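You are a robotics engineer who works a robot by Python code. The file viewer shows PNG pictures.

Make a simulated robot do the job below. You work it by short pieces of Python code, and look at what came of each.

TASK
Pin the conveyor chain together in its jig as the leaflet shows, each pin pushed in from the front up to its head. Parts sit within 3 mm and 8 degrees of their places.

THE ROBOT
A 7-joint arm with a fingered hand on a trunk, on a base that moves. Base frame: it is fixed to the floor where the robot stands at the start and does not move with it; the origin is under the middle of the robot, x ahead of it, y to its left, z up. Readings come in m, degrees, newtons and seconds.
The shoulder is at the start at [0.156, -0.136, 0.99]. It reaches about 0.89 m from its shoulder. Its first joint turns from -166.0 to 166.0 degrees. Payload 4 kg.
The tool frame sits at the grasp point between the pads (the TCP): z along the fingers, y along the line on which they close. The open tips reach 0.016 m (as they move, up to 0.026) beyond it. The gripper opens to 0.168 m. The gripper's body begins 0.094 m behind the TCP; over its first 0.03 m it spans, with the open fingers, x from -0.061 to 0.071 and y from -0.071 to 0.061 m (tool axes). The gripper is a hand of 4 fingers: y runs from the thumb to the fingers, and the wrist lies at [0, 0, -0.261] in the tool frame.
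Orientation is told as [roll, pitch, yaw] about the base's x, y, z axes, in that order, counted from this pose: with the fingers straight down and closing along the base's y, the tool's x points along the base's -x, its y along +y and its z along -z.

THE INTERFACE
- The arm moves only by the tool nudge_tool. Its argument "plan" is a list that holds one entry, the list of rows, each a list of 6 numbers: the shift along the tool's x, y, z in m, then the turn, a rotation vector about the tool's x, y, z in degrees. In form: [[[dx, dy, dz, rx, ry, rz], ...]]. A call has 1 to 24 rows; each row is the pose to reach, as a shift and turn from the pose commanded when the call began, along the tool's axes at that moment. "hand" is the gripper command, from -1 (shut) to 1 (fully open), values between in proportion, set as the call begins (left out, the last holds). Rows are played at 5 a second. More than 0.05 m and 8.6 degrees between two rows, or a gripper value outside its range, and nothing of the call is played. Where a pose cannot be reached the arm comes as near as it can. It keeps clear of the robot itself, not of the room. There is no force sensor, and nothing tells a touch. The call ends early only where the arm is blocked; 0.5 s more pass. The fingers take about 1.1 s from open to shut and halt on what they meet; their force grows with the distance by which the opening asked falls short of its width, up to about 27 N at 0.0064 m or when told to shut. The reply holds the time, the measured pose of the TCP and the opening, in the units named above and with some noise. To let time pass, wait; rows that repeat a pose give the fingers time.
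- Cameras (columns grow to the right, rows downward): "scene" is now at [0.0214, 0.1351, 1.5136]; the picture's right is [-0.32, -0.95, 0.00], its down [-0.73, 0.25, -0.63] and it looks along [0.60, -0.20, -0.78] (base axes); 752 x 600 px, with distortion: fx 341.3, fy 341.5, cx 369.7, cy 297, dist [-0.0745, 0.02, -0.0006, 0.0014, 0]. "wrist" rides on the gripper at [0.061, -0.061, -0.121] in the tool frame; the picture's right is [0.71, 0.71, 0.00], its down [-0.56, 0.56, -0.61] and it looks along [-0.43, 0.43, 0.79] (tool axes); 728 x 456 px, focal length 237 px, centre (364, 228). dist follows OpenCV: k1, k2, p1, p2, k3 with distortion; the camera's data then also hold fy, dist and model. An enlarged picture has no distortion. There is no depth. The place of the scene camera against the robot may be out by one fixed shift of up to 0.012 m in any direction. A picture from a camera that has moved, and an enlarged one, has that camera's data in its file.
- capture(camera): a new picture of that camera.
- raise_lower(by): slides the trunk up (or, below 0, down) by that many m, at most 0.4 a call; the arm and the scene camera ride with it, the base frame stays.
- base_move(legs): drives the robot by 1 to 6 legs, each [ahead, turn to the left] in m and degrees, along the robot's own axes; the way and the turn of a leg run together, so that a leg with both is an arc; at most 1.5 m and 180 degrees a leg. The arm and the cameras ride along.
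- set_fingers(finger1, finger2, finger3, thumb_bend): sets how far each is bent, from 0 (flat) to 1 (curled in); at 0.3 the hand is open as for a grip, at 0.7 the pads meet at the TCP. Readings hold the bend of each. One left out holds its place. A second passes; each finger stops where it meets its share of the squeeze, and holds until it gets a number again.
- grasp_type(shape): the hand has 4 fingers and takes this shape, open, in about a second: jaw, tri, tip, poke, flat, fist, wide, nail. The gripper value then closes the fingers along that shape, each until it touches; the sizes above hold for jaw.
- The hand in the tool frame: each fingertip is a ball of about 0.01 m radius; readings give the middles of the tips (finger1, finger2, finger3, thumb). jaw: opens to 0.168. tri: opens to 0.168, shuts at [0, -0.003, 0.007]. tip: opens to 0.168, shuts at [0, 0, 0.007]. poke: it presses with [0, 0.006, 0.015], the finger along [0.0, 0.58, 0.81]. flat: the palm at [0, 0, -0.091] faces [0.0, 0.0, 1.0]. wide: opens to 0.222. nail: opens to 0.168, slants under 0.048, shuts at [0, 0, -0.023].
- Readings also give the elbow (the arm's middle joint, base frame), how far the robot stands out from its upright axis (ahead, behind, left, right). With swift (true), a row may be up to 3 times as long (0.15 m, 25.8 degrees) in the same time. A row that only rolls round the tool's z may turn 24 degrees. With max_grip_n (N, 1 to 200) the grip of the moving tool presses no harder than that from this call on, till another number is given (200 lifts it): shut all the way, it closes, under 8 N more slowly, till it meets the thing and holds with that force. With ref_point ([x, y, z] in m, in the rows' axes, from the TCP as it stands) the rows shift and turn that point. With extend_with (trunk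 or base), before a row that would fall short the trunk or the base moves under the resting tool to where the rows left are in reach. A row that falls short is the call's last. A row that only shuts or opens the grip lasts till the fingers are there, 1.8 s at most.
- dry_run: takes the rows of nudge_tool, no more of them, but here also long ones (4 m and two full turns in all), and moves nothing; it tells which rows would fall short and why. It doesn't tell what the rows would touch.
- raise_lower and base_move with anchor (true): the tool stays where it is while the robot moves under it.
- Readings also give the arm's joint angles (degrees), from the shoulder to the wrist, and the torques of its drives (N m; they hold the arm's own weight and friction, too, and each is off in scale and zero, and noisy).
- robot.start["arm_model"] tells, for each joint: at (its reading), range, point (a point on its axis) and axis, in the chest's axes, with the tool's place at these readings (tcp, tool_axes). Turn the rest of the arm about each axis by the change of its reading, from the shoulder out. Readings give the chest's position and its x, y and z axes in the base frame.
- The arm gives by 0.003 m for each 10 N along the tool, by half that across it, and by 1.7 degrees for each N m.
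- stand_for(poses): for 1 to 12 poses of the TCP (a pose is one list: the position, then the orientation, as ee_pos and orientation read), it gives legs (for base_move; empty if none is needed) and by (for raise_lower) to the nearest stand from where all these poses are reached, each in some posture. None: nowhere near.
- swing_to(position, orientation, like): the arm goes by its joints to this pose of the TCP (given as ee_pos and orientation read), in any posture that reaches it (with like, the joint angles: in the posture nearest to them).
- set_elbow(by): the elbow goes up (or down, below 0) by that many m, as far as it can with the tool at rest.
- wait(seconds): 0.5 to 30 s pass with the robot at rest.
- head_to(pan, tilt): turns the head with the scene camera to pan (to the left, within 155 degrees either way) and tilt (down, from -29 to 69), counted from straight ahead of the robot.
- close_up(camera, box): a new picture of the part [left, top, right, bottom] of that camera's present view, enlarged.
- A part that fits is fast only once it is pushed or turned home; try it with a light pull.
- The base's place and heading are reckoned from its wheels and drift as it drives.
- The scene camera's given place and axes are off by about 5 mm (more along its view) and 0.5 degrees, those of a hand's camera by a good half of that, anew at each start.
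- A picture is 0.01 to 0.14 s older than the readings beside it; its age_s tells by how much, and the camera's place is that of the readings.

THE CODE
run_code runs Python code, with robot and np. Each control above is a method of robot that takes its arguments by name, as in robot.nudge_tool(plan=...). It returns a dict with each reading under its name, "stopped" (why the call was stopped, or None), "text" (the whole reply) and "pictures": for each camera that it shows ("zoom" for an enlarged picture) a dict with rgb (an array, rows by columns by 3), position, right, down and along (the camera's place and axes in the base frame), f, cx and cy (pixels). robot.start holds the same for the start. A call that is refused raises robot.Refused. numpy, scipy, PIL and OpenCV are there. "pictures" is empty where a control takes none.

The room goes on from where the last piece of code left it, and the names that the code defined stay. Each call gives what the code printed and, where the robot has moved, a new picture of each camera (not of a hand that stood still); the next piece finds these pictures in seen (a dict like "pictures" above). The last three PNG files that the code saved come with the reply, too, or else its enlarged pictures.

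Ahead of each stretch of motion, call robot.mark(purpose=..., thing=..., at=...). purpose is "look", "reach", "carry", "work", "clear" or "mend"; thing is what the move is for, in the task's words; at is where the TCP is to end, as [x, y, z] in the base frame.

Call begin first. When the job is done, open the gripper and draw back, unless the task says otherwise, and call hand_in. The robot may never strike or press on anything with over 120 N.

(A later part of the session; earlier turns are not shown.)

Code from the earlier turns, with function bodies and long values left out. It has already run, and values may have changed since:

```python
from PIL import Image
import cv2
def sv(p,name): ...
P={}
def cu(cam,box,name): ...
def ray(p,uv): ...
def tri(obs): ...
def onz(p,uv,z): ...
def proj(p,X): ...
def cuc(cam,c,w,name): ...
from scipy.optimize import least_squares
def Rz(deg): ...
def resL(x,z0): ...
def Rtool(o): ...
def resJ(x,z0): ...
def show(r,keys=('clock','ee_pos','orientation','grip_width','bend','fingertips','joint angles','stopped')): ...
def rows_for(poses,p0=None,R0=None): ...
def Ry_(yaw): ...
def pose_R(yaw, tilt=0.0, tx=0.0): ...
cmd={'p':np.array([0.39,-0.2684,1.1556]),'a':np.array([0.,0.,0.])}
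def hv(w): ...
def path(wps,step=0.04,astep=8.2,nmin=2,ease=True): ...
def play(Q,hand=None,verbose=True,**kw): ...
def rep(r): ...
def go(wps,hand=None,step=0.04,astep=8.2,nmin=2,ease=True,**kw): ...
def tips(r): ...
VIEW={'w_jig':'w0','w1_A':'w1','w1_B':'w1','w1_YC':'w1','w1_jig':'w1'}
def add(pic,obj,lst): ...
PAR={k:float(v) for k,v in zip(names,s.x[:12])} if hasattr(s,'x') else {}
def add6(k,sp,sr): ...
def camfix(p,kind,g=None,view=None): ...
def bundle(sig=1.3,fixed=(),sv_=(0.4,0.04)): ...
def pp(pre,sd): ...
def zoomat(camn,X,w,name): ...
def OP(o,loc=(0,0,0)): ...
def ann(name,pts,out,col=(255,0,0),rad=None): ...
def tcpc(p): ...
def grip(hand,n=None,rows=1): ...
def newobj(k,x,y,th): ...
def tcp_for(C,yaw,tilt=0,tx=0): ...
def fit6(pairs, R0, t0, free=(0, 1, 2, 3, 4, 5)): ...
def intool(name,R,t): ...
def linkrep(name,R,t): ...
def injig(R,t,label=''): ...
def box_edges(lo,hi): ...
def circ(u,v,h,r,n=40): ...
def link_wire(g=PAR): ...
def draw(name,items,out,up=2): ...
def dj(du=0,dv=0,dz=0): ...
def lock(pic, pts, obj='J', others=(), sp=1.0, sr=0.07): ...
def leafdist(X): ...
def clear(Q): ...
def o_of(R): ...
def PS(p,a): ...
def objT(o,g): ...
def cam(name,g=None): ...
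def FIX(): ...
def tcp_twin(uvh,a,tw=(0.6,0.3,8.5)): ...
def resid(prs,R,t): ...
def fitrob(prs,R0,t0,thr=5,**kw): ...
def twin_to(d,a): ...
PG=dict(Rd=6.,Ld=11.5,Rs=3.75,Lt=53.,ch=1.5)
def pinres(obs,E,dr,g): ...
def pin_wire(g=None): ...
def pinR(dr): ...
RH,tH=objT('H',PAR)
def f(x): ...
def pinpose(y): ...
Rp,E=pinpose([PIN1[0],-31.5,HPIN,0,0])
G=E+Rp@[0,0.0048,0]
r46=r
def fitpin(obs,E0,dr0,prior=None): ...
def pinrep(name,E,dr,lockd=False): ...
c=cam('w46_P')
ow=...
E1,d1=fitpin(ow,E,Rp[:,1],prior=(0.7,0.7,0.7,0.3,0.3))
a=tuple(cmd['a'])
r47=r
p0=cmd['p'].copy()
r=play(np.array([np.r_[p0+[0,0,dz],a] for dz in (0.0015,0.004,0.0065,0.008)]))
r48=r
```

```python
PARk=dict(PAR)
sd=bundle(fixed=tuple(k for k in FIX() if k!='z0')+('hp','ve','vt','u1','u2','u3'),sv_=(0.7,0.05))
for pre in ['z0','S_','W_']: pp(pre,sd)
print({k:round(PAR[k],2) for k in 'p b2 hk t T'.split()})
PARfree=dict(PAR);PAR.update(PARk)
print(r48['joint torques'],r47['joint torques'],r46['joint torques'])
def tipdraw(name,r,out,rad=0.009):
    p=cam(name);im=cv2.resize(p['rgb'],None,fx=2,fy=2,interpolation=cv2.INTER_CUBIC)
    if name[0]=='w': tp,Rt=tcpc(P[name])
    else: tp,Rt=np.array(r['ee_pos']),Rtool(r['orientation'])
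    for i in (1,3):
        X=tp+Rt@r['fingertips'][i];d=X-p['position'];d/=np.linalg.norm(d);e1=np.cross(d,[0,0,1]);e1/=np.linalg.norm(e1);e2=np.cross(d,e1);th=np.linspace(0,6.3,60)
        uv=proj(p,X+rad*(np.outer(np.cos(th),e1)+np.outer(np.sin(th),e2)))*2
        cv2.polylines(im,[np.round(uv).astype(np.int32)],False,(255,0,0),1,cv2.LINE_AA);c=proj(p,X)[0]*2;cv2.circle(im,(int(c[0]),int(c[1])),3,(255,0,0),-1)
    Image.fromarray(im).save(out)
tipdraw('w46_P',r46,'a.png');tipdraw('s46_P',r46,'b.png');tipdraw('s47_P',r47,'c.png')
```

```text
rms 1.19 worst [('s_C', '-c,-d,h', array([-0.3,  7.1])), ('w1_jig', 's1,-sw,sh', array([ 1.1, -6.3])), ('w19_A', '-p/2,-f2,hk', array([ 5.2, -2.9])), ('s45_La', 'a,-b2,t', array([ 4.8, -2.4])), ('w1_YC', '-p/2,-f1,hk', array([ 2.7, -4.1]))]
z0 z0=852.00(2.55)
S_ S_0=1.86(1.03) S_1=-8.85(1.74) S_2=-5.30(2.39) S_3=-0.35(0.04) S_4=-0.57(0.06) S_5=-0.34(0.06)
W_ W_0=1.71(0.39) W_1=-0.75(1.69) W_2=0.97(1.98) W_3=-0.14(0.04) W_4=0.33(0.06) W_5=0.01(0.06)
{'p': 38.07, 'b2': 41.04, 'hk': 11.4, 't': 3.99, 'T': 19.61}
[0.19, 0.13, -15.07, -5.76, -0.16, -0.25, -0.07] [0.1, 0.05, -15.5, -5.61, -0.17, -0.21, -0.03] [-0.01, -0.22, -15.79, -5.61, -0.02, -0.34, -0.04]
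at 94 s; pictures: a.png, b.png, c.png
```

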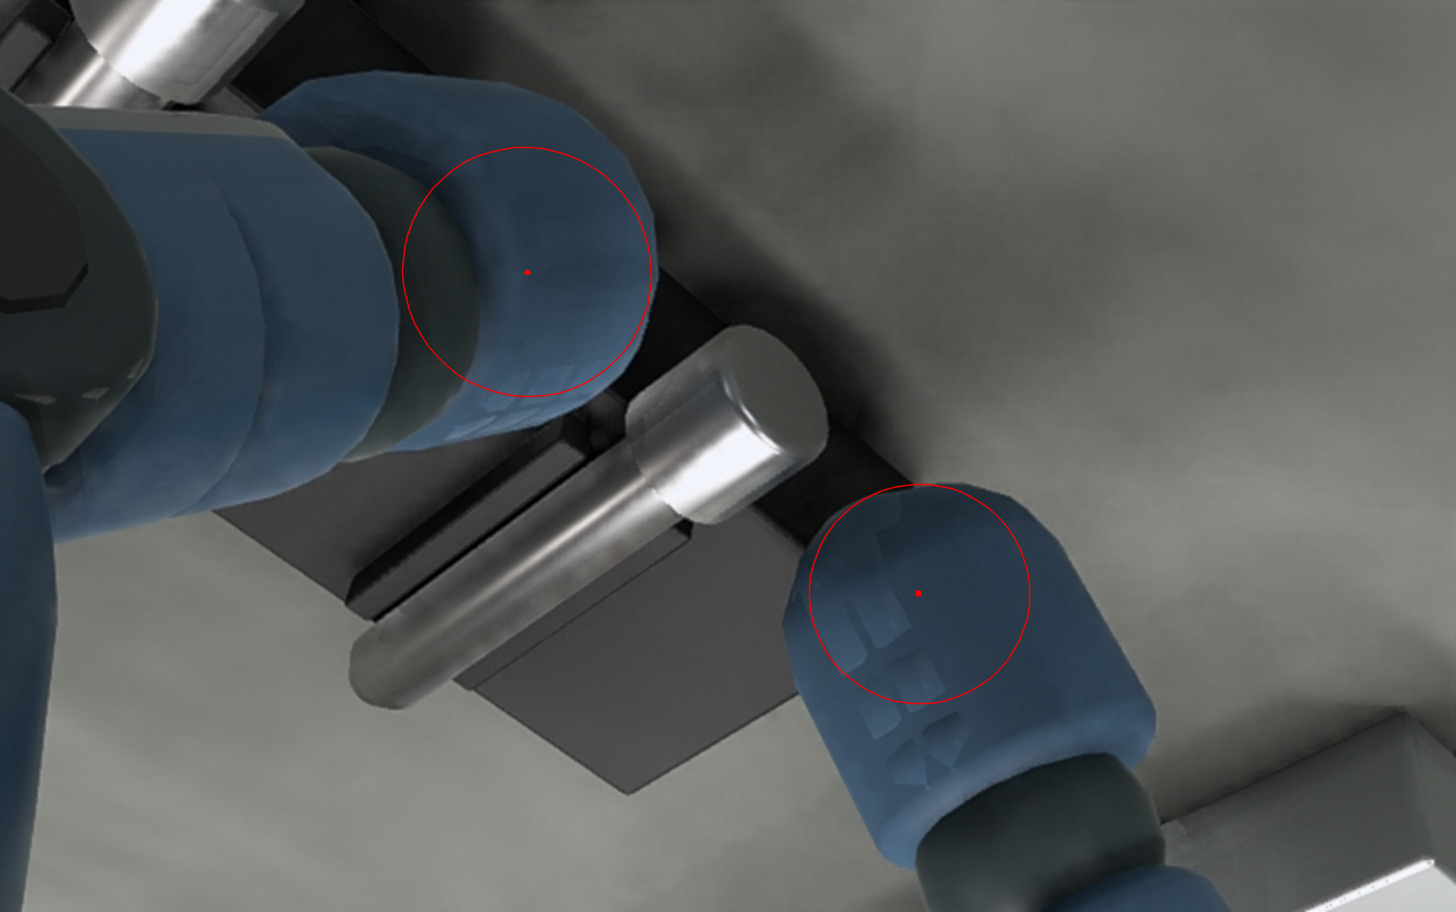

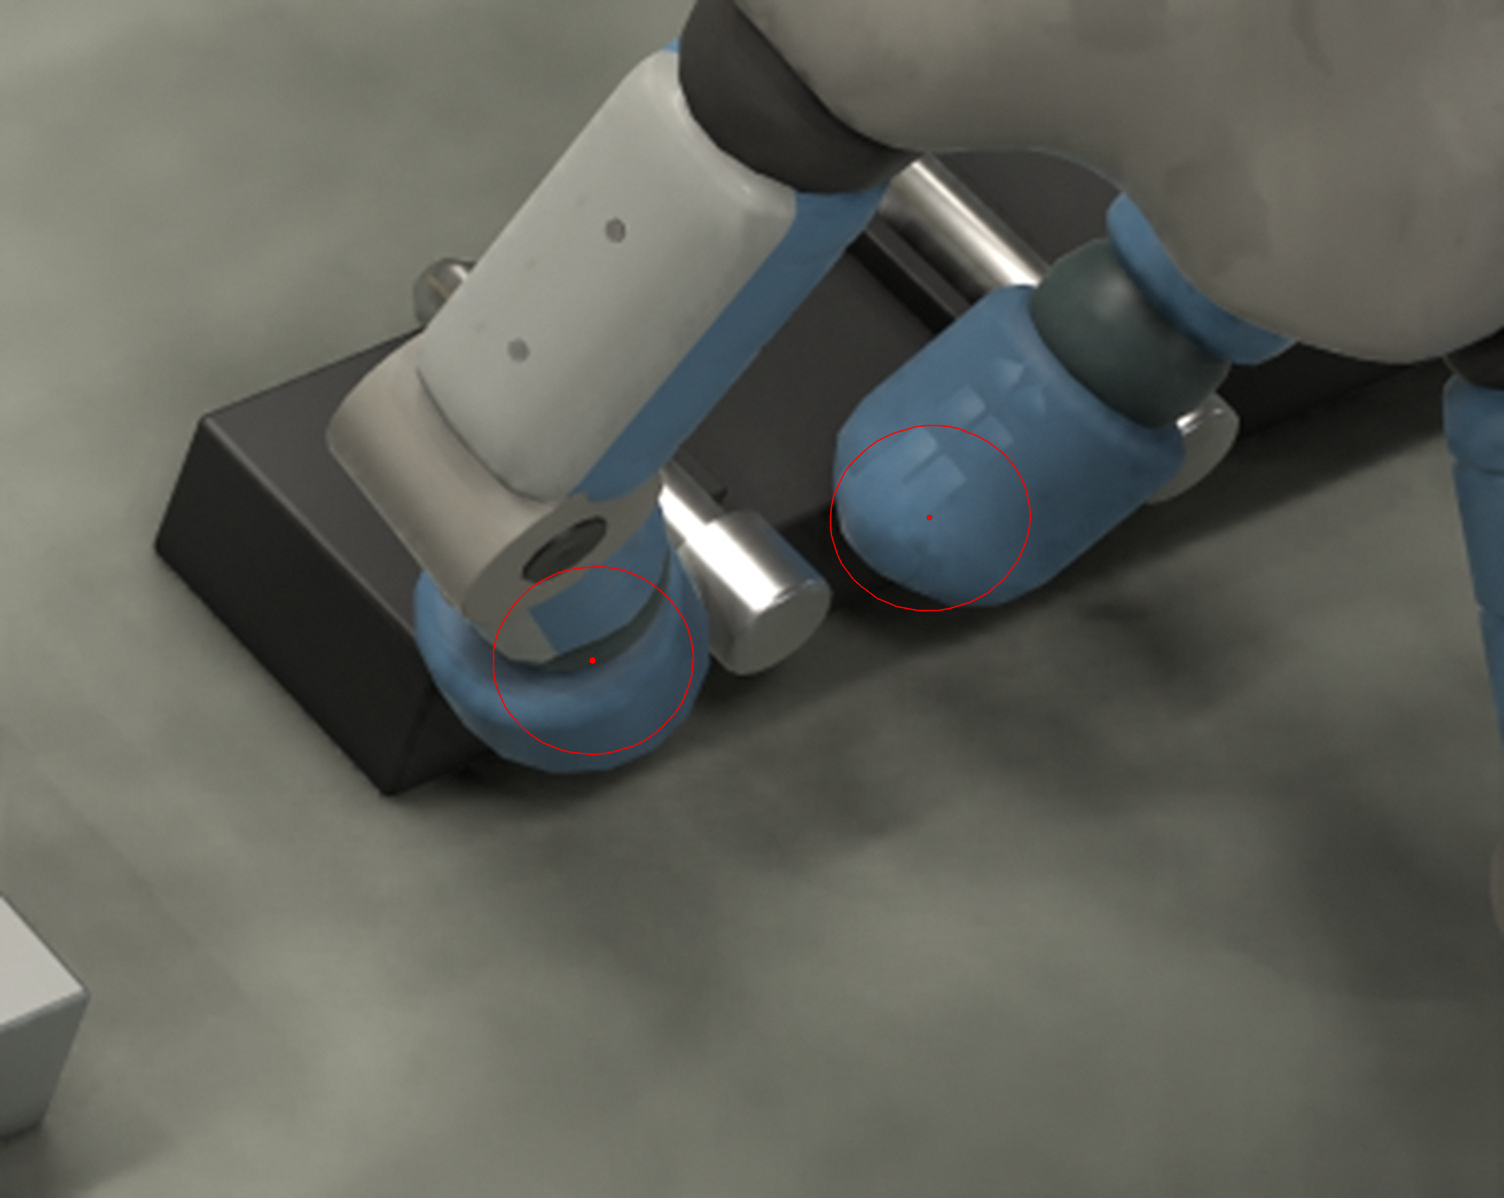

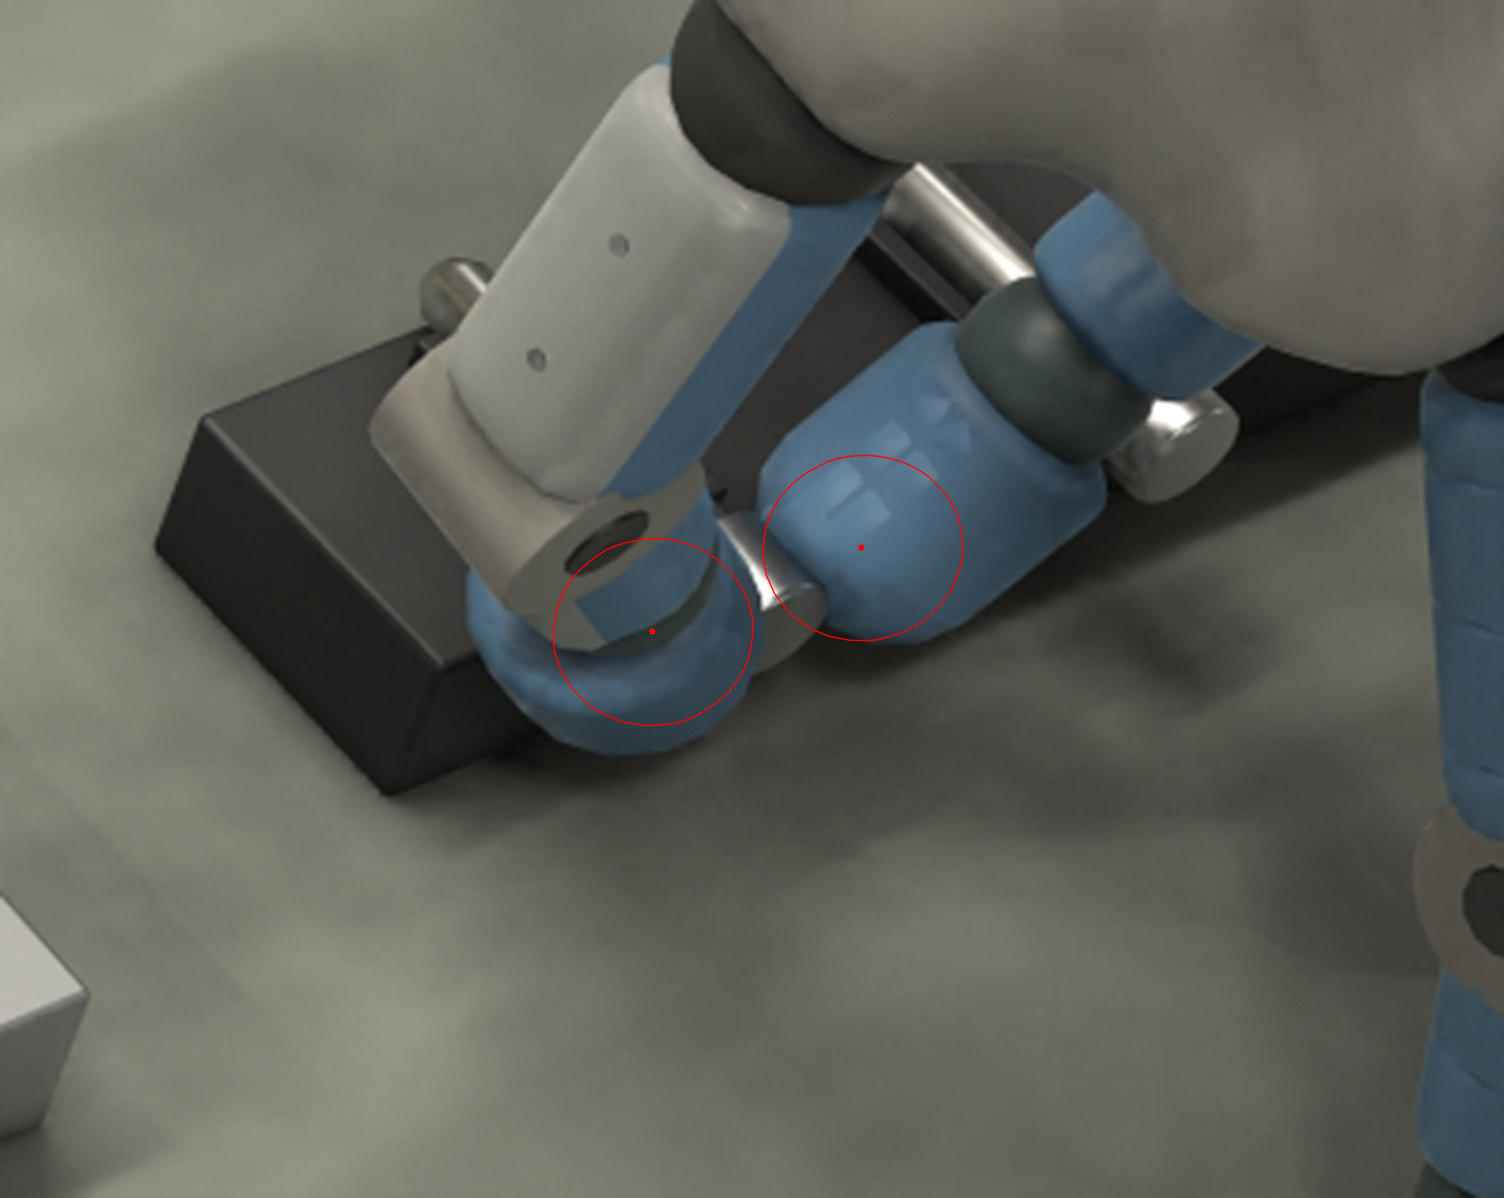

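```python
robot.mark(purpose='mend',thing='first pin',at=(cmd['p']-[0,0,0.011]).tolist())
r=grip(hv(0.023),rows=2);r49=r
cu('wrist',[290,160,430,270],'w49_P')
zoomat('scene',G,56,'s49_P')
```

```text
t 95.2 pos [0.6278, -0.3696, 0.8928] ori [0.1, -8.1, 7.8] err mm [0.4 0.4 1.4] err deg [ 0.11 -0.09 -0.08] w 0.0221
  tips [-0.0002, 0.0212, 0.0068] [-0.0004, -0.0211, 0.0068] q [94.5, -64.5, 33.0, 88.2, -8.2, 52.1, -121.1] chest z 1.0664
  torques [0.21, 0.09, -15.48, -5.84, -0.12, -0.24, -0.03] bend [0.05, 0.64, 0.05, 0.65]
at 95 s; pictures: scene, wrist, w49_P.png, s49_P.png
```

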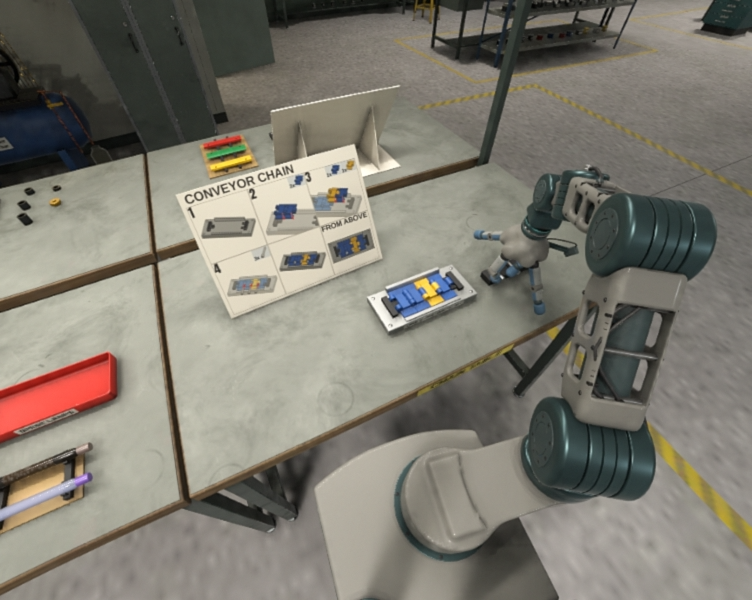

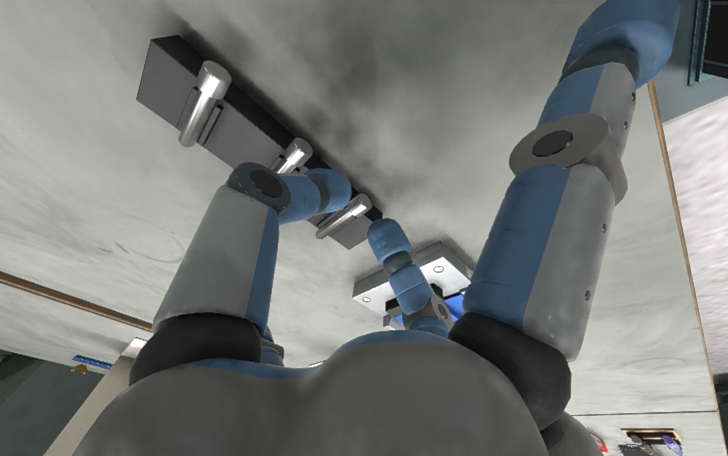

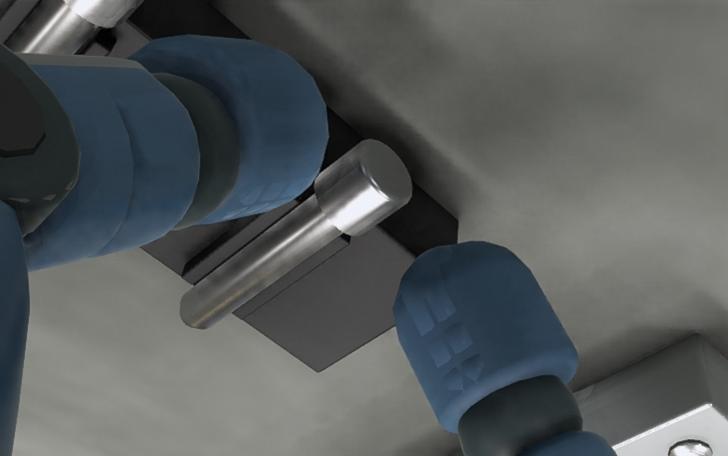

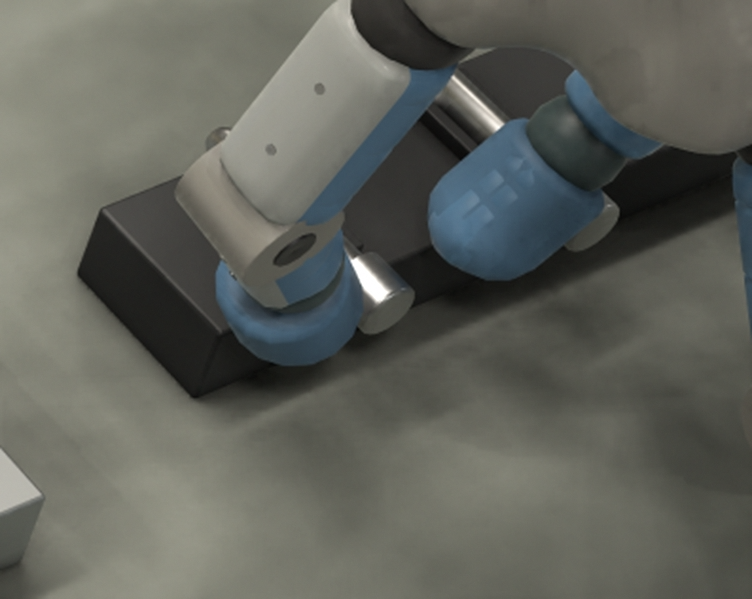

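```python
sil={('w46_P',3):[(265,117),(300,82),(380,70),(500,80),(570,108),(628,160),(657,230),(656,290),(640,345),(612,388),(570,412),(470,437),(400,452)],
('w46_P',1):[(880,850),(830,745),(795,670),(783,620),(800,555),(830,515),(880,492),(950,483),(1020,500),(1065,550),(1110,630),(1155,715)],
('s46_P',3):[(1010,287),(930,342),(858,400),(837,437),(833,490),(843,535),(870,565),(920,592),(985,605),(1040,588),(1100,538),(1165,485)],
('s46_P',1):[(415,600),(430,670),(470,735),(520,762),(580,772),(650,755),(695,705),(710,650),(700,590)]}
# tie both cameras to the pin seen in them, and the tool to the wrist camera
tp,Rt=tcpc(P['w46_P'])
lock('s46_P',[((103,208),'-Hl,Hw,Hh'),((78,273),'-Hl,Hw,0'),((196,398),'-Hl,-Hw,0')],'H')
lock('w46_Q',[((234,69),'Hl,-Hw,Hh'),((189,271),'Hl,Hw,Hh'),((329,52),'Hl,-Hw,0')],'H',others=('w46_P',))
sh=np.array([PAR[f'v_w46_Q_{i}'] for i in range(3)])/1000;tp=tp+sh
RAYS=[]
for (n,i),pts in sil.items():
    for uv in pts:
        o,d=ray(cam(n),np.array(uv)/2);o=Rt.T@(o-tp)*1000;d=Rt.T@d
        RAYS.append((o,d,1 if i==1 else -1))
def impl(X,x):
    y0,z0_,ph,a_,b_,c_,p_,L=x[:8];ph=np.radians(ph)
    Y=X[:,1]-y0;Z=X[:,2]-z0_;l=-Y*np.sin(ph)+Z*np.cos(ph);n=-Y*np.cos(ph)-Z*np.sin(ph)
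    rr=np.sqrt((X[:,0]/a_)**2+(n/b_)**2);e=np.where(l>0,l/c_,np.maximum(-l-L,0)/3.)
    return (rr**p_+e**p_)**(1/p_)
def f(x):
    out=[]
    for o,d,sg in RAYS:
        o=o-[x[8],x[9],0];t0=(np.array([0,sg*23,4])-o)@d;X=o+np.outer(t0+np.linspace(-28,28,450),d);X[:,1]*=sg
        out.append((impl(X,x).min()-1)*10)
    return np.r_[out,x[8]/2,x[9]/2]
so=least_squares(f,[22,6,50,12,10,8,2.3,10,0,0],loss='soft_l1',f_scale=0.3,diff_step=1e-3);print(so.x.round(2),so.fun.std().round(2))
yy,zz=np.meshgrid(np.arange(5,45,0.1),np.arange(-15,22,0.1));I=impl(np.stack([0*yy.ravel(),yy.ravel(),zz.ravel()],1),so.x).reshape(yy.shape)<1
for z in range(0,18,1):
    row=I[np.argmin(abs(zz[:,0]-z))];print(z,(yy[0][row].min().round(1),yy[0][row].max().round(1)) if row.any() else None,end='; ')
print(r46['fingertips'])
```

```text
lock s46_P [ 0.01 -0.02 -0.09 -0.    0.01  0.  ] rms 0.54
  lock w46_Q [-0.6   0.4   0.07  0.01  0.    0.02] rms 0.73
[ 193.9  -265.83   32.09   12.86   12.95  327.96   13.94   97.16   -0.36   -0.11] 0.22
0 (np.float64(13.4), np.float64(41.9)); 1 (np.float64(12.9), np.float64(41.2)); 2 (np.float64(12.5), np.float64(40.6)); 3 (np.float64(12.1), np.float64(39.9)); 4 (np.float64(11.7), np.float64(39.2)); 5 (np.float64(11.5), np.float64(38.6)); 6 (np.float64(11.5), np.float64(37.9)); 7 (np.float64(12.1), np.float64(37.2)); 8 (np.float64(13.3), np.float64(36.5)); 9 (np.float64(14.9), np.float64(35.8)); 10 (np.float64(16.5), np.float64(35.0)); 11 (np.float64(18.1), np.float64(34.3)); 12 (np.float64(19.7), np.float64(33.5)); 13 (np.float64(21.3), np.float64(32.8)); 14 (np.float64(22.9), np.float64(31.9)); 15 (np.float64(24.5), np.float64(31.0)); 16 (np.float64(26.1), np.float64(29.9)); 17 None; [[0.1238, -0.0001, -0.0127], [0.0, 0.0214, 0.0062], [-0.1245, -0.0002, -0.0134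], [-0.0005, -0.0207, 0.007]]
at 95 s; pictures: none, as the robot has not moved
```

```python
c=cam('w49_P')
ow=[(c,'end',[(372,139),(395,150),(411,180),(408,200)]),(c,'head',[(335,164),(318,178),(385,220),(365,232)]),(c,'sh',[(316,196),(330,221),(348,235)]),(c,'shaft',[(305,203),(250,244),(188,292),(335,239),(275,282),(210,326)]),(c,'tip',[(182,318),(195,329)])]
E1,d1=fitpin(ow,E,Rp[:,1],prior=(1,1,0.6,0.5,0.2));pinrep('w49_P',E1,d1);print(RH.T@(E1-tH)*1000)
tp,Rt=tcpc(P['w49_P']);Gt=Rt.T@(E1+d1*0.0038-tp)*1000
T=cmd['p']+Rt@(Gt-[0,0.5,6.3])/1000;print(Gt,T,cmd['p'])
T[2]=0.5*(T[2]+0.8834-0.0027)
Q=np.array([np.r_[T+(cmd['p']-T)*[fxy,fxy,0]+[0,0,dz],a] for fxy,dz in ((0.2,0.008),(0,0.004),(0,0.001),(0,0))])
r=play(Q);r50=r;print(r['joint torques'],r['bend'])
cu('wrist',[290,160,430,270],'w50_P')
zoomat('scene',G,56,'s50_P')
```

```text
pin rms 1.07 sd [0.26 0.35 0.51 0.22 0.23]
  grip point in tool [-0.01  0.25 16.58] dir: yaw 0.1 pitch down rel tool 8.3 world pitch down 0.2
[-49.761  -31.9196  22.2914]
[ 0.9764  0.2502 16.4345] [ 0.6279 -0.3702  0.8813] [ 0.6274 -0.37    0.8914]
t 96.2 pos [0.6286, -0.3701, 0.8824] ori [0.1, -8.1, 7.8] err mm [0.7 0.1 1.4] err deg [ 0.11 -0.09 -0.08] w 0.0221
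  tips [-0.0002, 0.0212, 0.0068] [-0.0004, -0.0211, 0.0068] q [94.3, -64.4, 34.1, 88.4, -8.0, 50.8, -121.4] chest z 1.0664
[0.49, -0.02, -15.52, -5.56, -0.05, -0.34, -0.08] [0.05, 0.64, 0.05, 0.65]
at 96 s; pictures: scene, wrist, w50_P.png, s50_P.png
```

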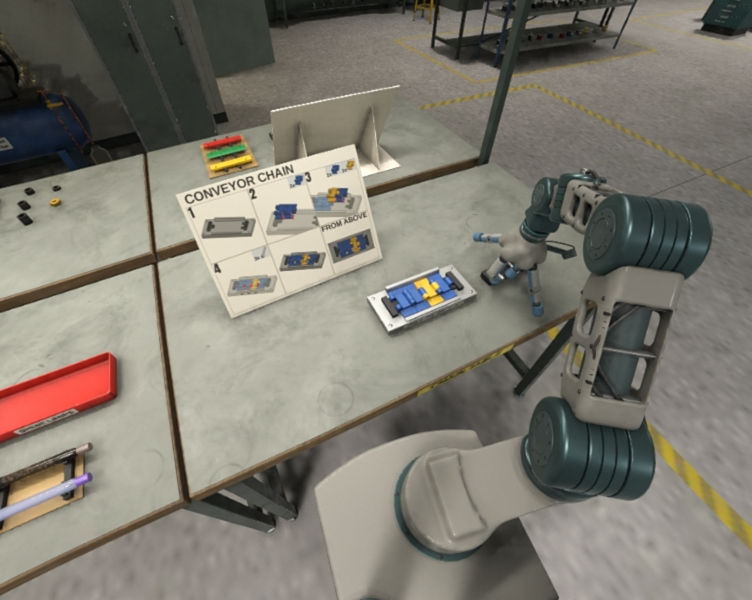

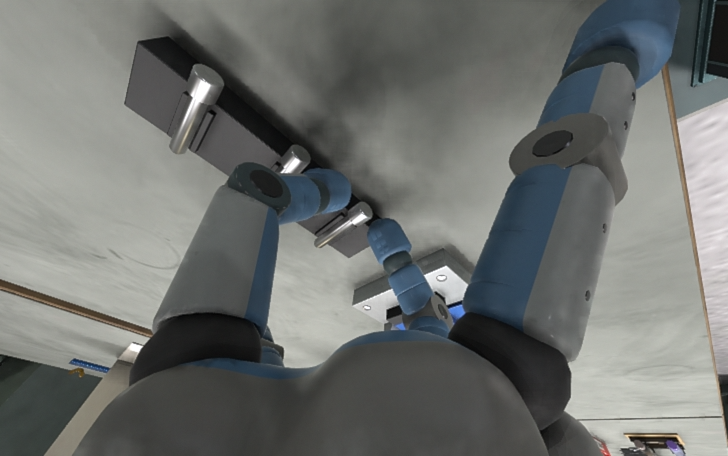

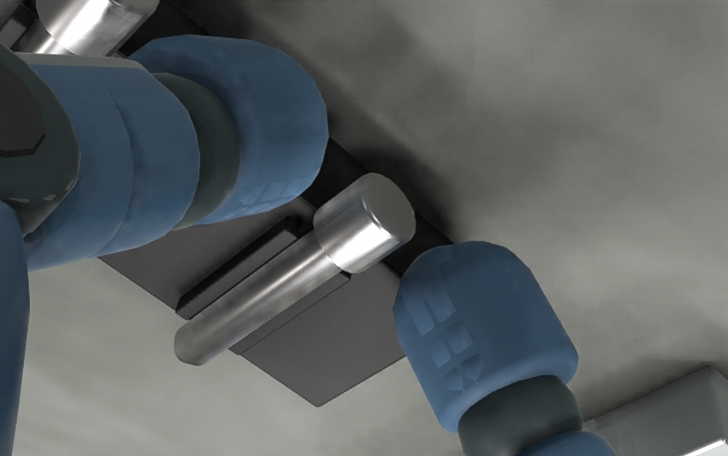

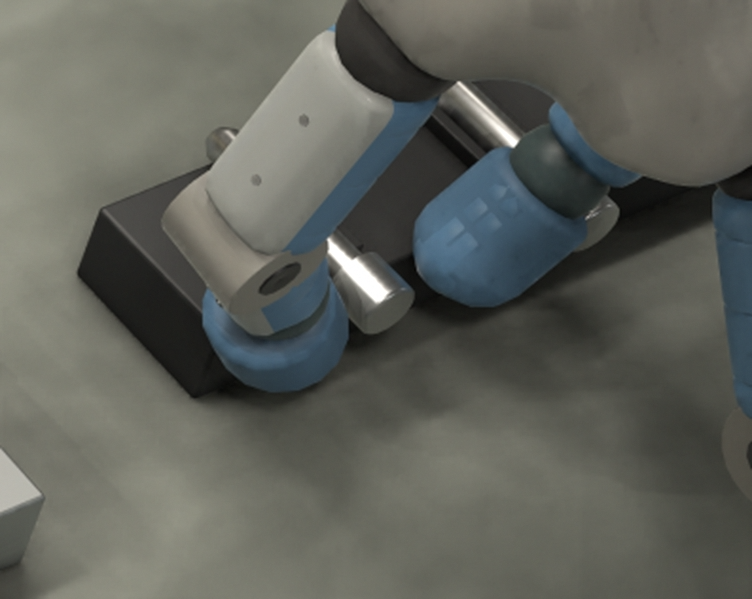

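```python
cu('wrist',[110,20,250,160],'w50_Q')
def relcam(nameQ,nameP,ptsQ,ptsP):
    # the camera's place from the holder's corners alone
    v='v_'+nameQ;VIEW[nameQ]=VIEW[nameP]=v
    R_,t_=objT('H',PAR)
    def res(x):
        g=dict(PAR);g.update({f'{v}_{i}':(x[i] if i<3 else 0.) for i in range(6)})
        return np.concatenate([proj(cam(n,g),R_@np.array(eval(s,{},PAR),float)/1000+t_)[0]-uv for n,l in ((nameQ,ptsQ),(nameP,ptsP)) for uv,s in l])
    so=least_squares(res,np.zeros(3));PAR.update({f'{v}_{i}':(float(so.x[i]) if i<3 else 0.) for i in range(6)})
    tp,Rt=tcpc(P[nameP]);tp=tp+so.x/1000;print(nameP,'rms',so.fun.std().round(2),'tcp in holder',(R_.T@(tp-t_)*1000).round(2),'tips mid',(R_.T@(tp+Rt@[0,0,0.0066]-t_)*1000).round(2))
relcam('w46_Q','w46_P',[((234,69),'Hl,-Hw,Hh'),((189,271),'Hl,Hw,Hh'),((329,52),'Hl,-Hw,0')],[((313,398),'-Hl,Hw,Hh')])
```

```text
w46_P rms 1.16 tcp in holder [-50.26 -28.43  33.03] tips mid [-50.27 -27.5   26.49]
at 96 s; pictures: w50_Q.png
```

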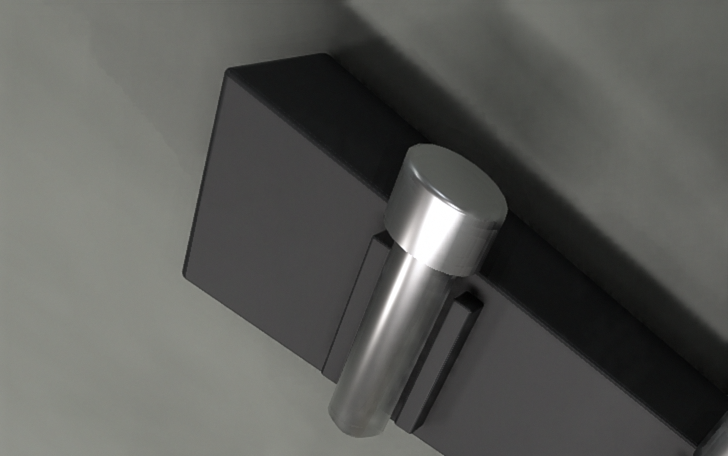

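```python
relcam('w50_Q','w50_P',[((226,70),'Hl,-Hw,Hh'),((182,276),'Hl,Hw,Hh'),((325,53),'Hl,-Hw,0')],[((317,407),'-Hl,Hw,Hh')])
print(PAR['Hh'],PG)
```

```text
w50_P rms 0.57 tcp in holder [-49.52 -27.7   30.5 ] tips mid [-49.53 -26.77  23.96]
18.945061034477884 {'Rd': np.float64(5.960041096123371), 'Ld': np.float64(10.94351424354246), 'Rs': np.float64(4.078358353343598), 'Lt': np.float64(53.21769184257236), 'ch': 1.5}
at 96 s; pictures: none, as the robot has not moved
```

```python
p0=cmd['p'].copy()
r=play(np.array([np.r_[p0+[-0.0004,0,-0.0013],a]]));print(r['joint torques'])
r=grip(-1,8,rows=3);r51=r
cu('wrist',[290,160,430,270],'w51_P');cu('wrist',[110,20,250,160],'w51_Q')
zoomat('scene',G,56,'s51_P')
p0=cmd['p'].copy()
r=play(np.array([np.r_[p0+[0,0,dz],a] for dz in (0.0015,0.0035,0.005)]));r52=r;print(r['bend'])
cu('wrist',[290,160,430,270],'w52_P')
zoomat('scene',G,56,'s52_P')
Image.fromarray(P['w51_P']['rgb']).save('a.png');Image.fromarray(P['w52_P']['rgb']).save('b.png');Image.fromarray(np.hstack([P['s51_P']['rgb'],P['s52_P']['rgb']])).save('c.png')
```

```text
t 96.7 pos [0.6285, -0.3685, 0.8818] ori [0.0, -8.2, 7.8] err mm [1.  1.7 2.1] err deg [ 0.03 -0.2  -0.09] w 0.022
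  tips [-0.0002, 0.0212, 0.0068] [-0.0004, -0.0211, 0.0068] q [94.5, -64.7, 34.0, 88.9, -7.9, 50.4, -121.4] chest z 1.0664
[0.24, -0.29, -15.36, -5.52, -0.17, -0.4, -0.08]
t 97.8 pos [0.6283, -0.3686, 0.8815] ori [0.1, -8.1, 7.8] err mm [0.8 1.6 1.8] err deg [ 0.11 -0.09 -0.08] w 0.0078
  tips [-0.0008, 0.0121, 0.0059] [-0.0003, -0.0133, 0.0065] q [94.5, -64.7, 34.1, 88.9, -7.9, 50.4, -121.5] chest z 1.0663
  torques [-0.39, -0.01, -15.48, -5.87, -0.11, -0.44, -0.06] bend [0.07, 0.68, 0.07, 0.68]
t 98.9 pos [0.6274, -0.3704, 0.8866] ori [0.0, -8.2, 7.8] err mm [-0.1 -0.2  1.9] err deg [ 0.03 -0.2  -0.09] w 0.0086
  tips [-0.0003, 0.0135, 0.0069] [-0.0001, -0.0137, 0.0069] q [94.4, -64.4, 33.5, 88.7, -8.1, 51.2, -121.4] chest z 1.0664
[0.18, 0.68, 0.13, 0.68]
at 99 s; pictures: scene, wrist, a.png, b.png, c.png
```

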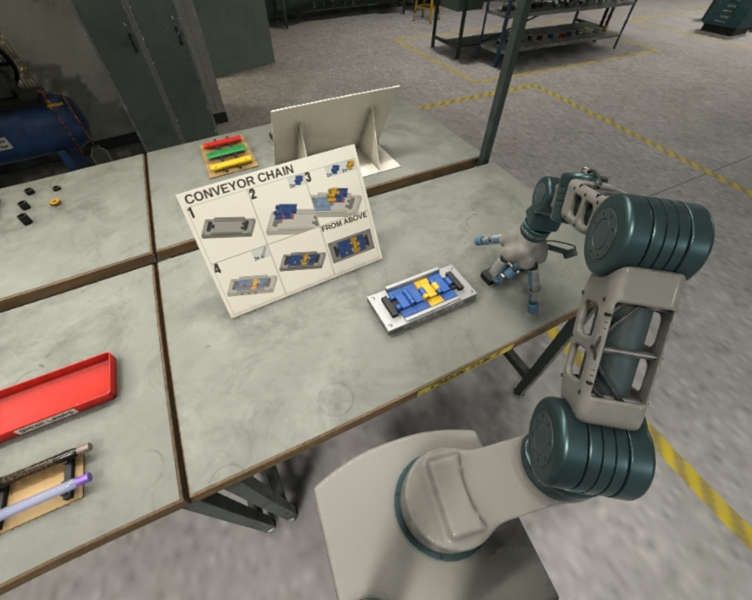

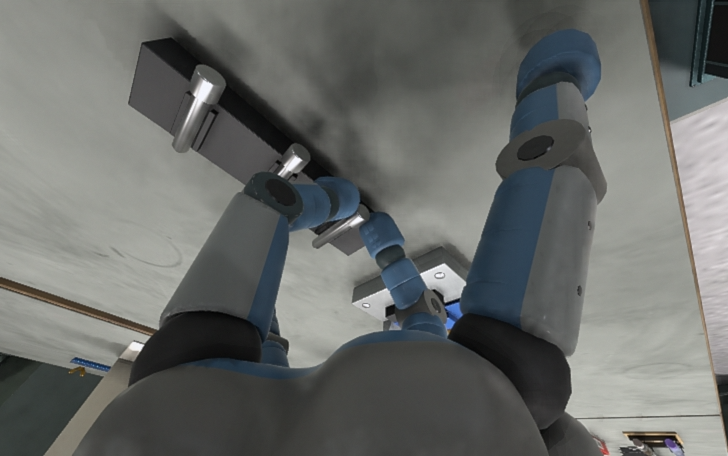

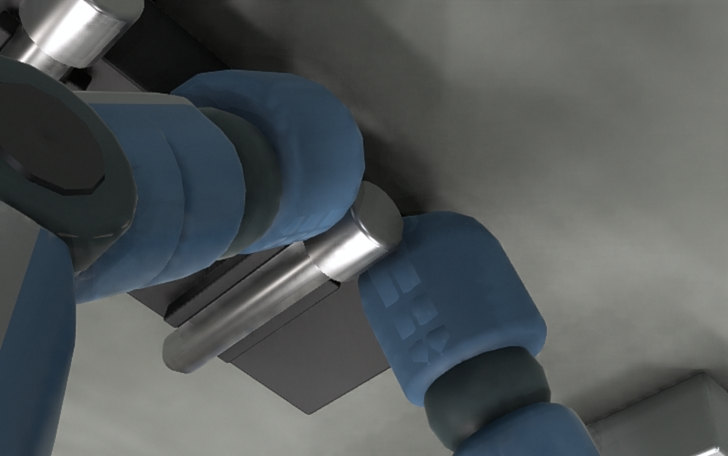

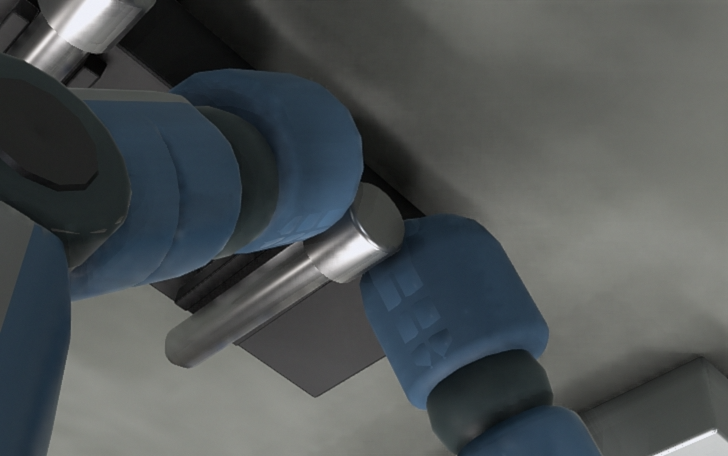

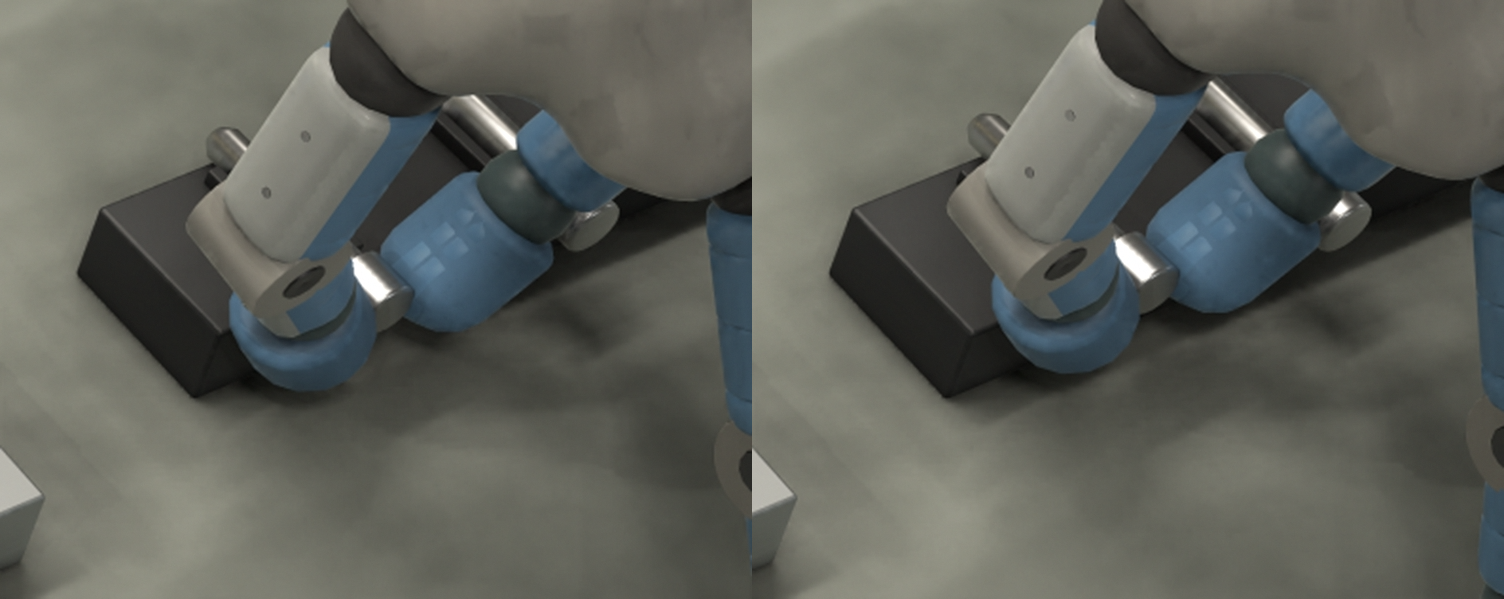

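```python
c=cam('w52_P');cs=cam('s52_P')
ow=[(c,'end',[(362,182),(388,192),(404,225)]),(c,'head',[(385,258),(358,276)]),(c,'sh',[(305,245),(320,270),(340,283)]),(c,'shaft',[(290,249),(235,290),(172,332),(322,287),(260,327),(192,366)]),(c,'tip',[(166,355),(180,367)])]
os_=[(cs,'shaft',[(971-752,140),(982-752,156),(1003-752,119),(1009-752,126)]),(cs,'tip',[(977-752,117)]),(cs,'end',[(1173-752,282),(1160-752,305)])]
tp,Rt=tcpc(P['w52_P'])
E2,d2=fitpin(ow,tp+Rt@[0.004,0,0.0066],Rp[:,1]);pinrep('w52_P',E2,d2)
E2,d2=fitpin(ow+os_,tp+Rt@[0.004,0,0.0066],Rp[:,1]);pinrep('w52_P',E2,d2)
draw('w52_P',[(pin_wire(),pinR(d2),E2,(255,0,0))],'a.png');draw('s52_P',[(pin_wire(),pinR(d2),E2,(255,0,0))],'b.png')
```

```text
pin rms 1.95 sd [0.58 0.76 1.03 0.35 0.49]
  grip point in tool [-1.68 -0.08  5.16] dir: yaw 0.5 pitch down rel tool 10.5 world pitch down 2.4
  pin rms 2.17 sd [0.21 0.19 0.33 0.32 0.45]
  grip point in tool [-2.25  0.58  6.27] dir: yaw -0.8 pitch down rel tool 8.9 world pitch down 0.7
at 99 s; pictures: a.png, b.png
```

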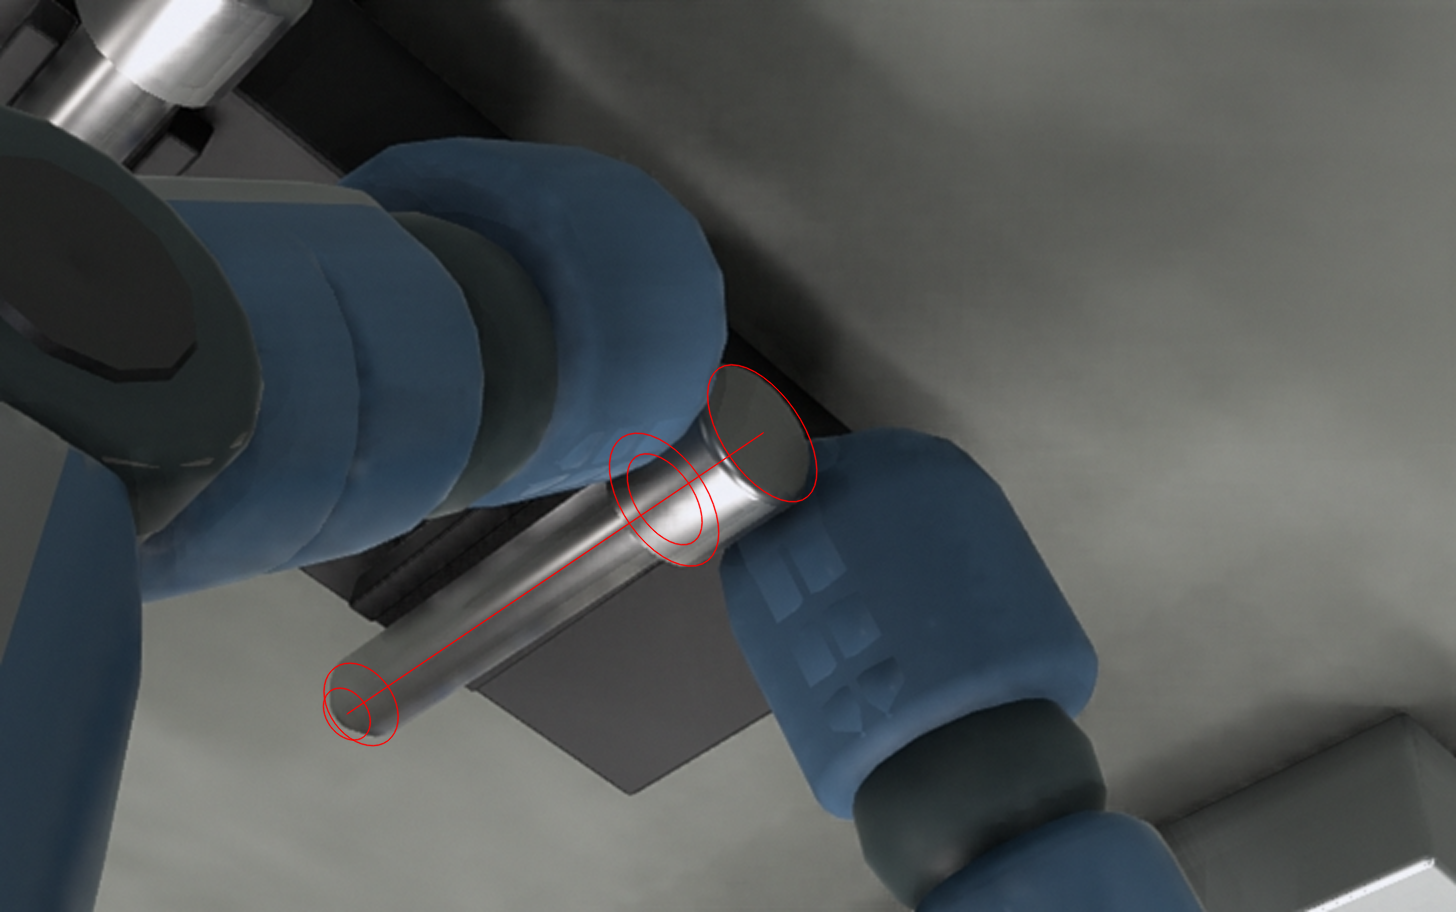

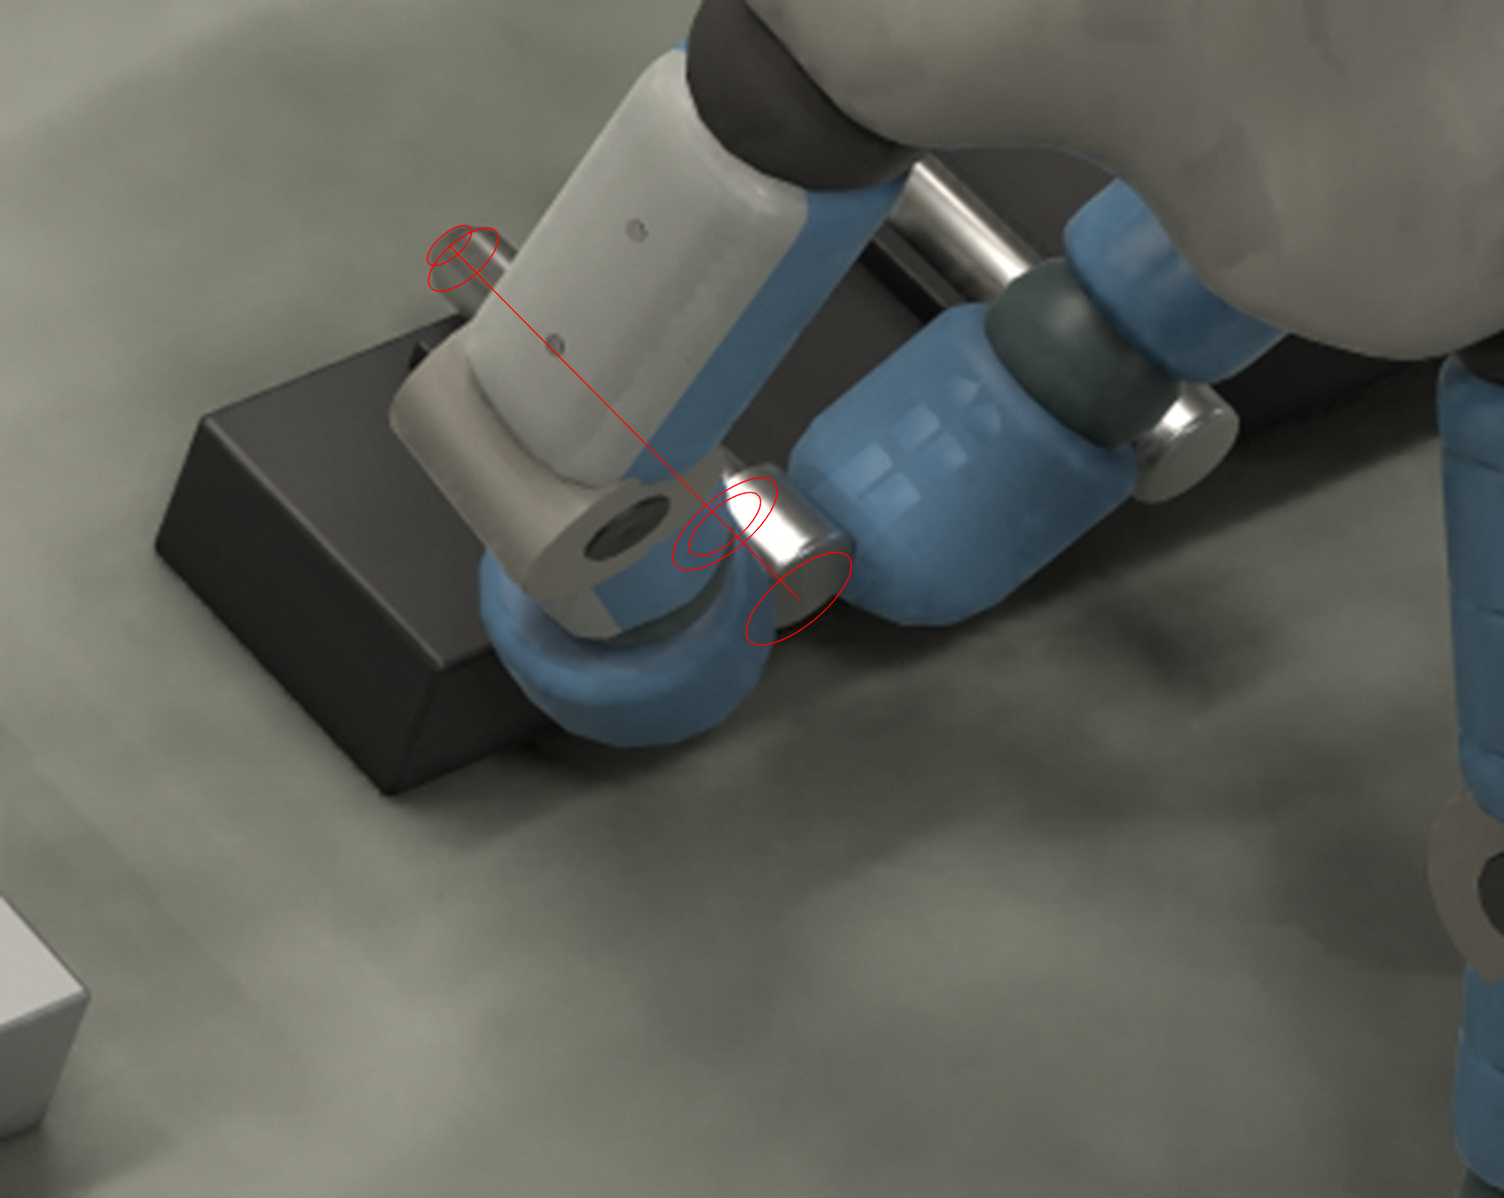

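```python
def pin_tool(x_end,y,z,rel,yaw=0):
    d=np.array([-np.cos(np.radians(rel))*np.cos(np.radians(yaw)),np.cos(np.radians(rel))*np.sin(np.radians(yaw)),np.sin(np.radians(rel))])
    return np.array([x_end,y,z])/1000,d
Et,dt=pin_tool(3.0,0.1,4.9,10.5)
aI=(PAR['J_th']+90,-11.0)
def tcp_tip(uvh,a): return OP('J',uvh)-pose_R(*a)@(Et+dt*PG['Lt']/1000)
cmd['p']=cmd['p']+[0.0003,0.0008,0.0012]
T=tcp_tip((36.4,-28,11.4+6),aI);print(T)
robot.mark(purpose='carry',thing='first pin',at=T.tolist())
p0=cmd['p'].copy()
Q=path([(p0+[-0.002,0.003,0.014],(aI[0],-8.5)),(p0+[-0.022,0.05,0.03],(aI[0],-9.5)),(T+[-0.002,-0.03,0.016],(aI[0],-11)),(T,aI)],step=0.025)
print(len(Q))
d=robot.dry_run(plan=[rows_for([(x[:3],pose_R(*x[3:])) for x in Q])]);print(d['text'])
if 'every row' in d['text']:
    r=play(Q);r53=r;print(r['bend'],r['fingertips'])
    cu('wrist',[280,185,402,262],'w53_P')
    zoomat('scene',OP('J',(36,-42,14)),60,'s53_P')
```

```text
[ 0.5725 -0.2014  0.8939]
10
every row is in reach
fingertips at the last pose, as now bent (base frame): [[0.466, -0.216, 0.874], [0.571, -0.187, 0.887], [0.682, -0.186, 0.92], [0.575, -0.215, 0.888]]
t 101.3 pos [0.5705, -0.1997, 0.8935] ori [-0.1, -11.1, 7.7] err mm [-2.   1.7 -0.4] err deg [-0.08 -0.11 -0.15] w 0.0085
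  tips [-0.0003, 0.0135, 0.0069] [-0.0001, -0.0137, 0.0069] q [101.0, -92.9, 14.1, 117.8, -3.7, 37.5, -103.4] chest z 1.0685
[0.18, 0.68, 0.14, 0.68] [[0.109, -0.0011, -0.0016], [-0.0003, 0.0135, 0.0069], [-0.1137, 0.0, -0.004], [-0.0001, -0.0137, 0.0069]]
at 101 s; pictures: scene, wrist, w53_P.png, s53_P.png
```

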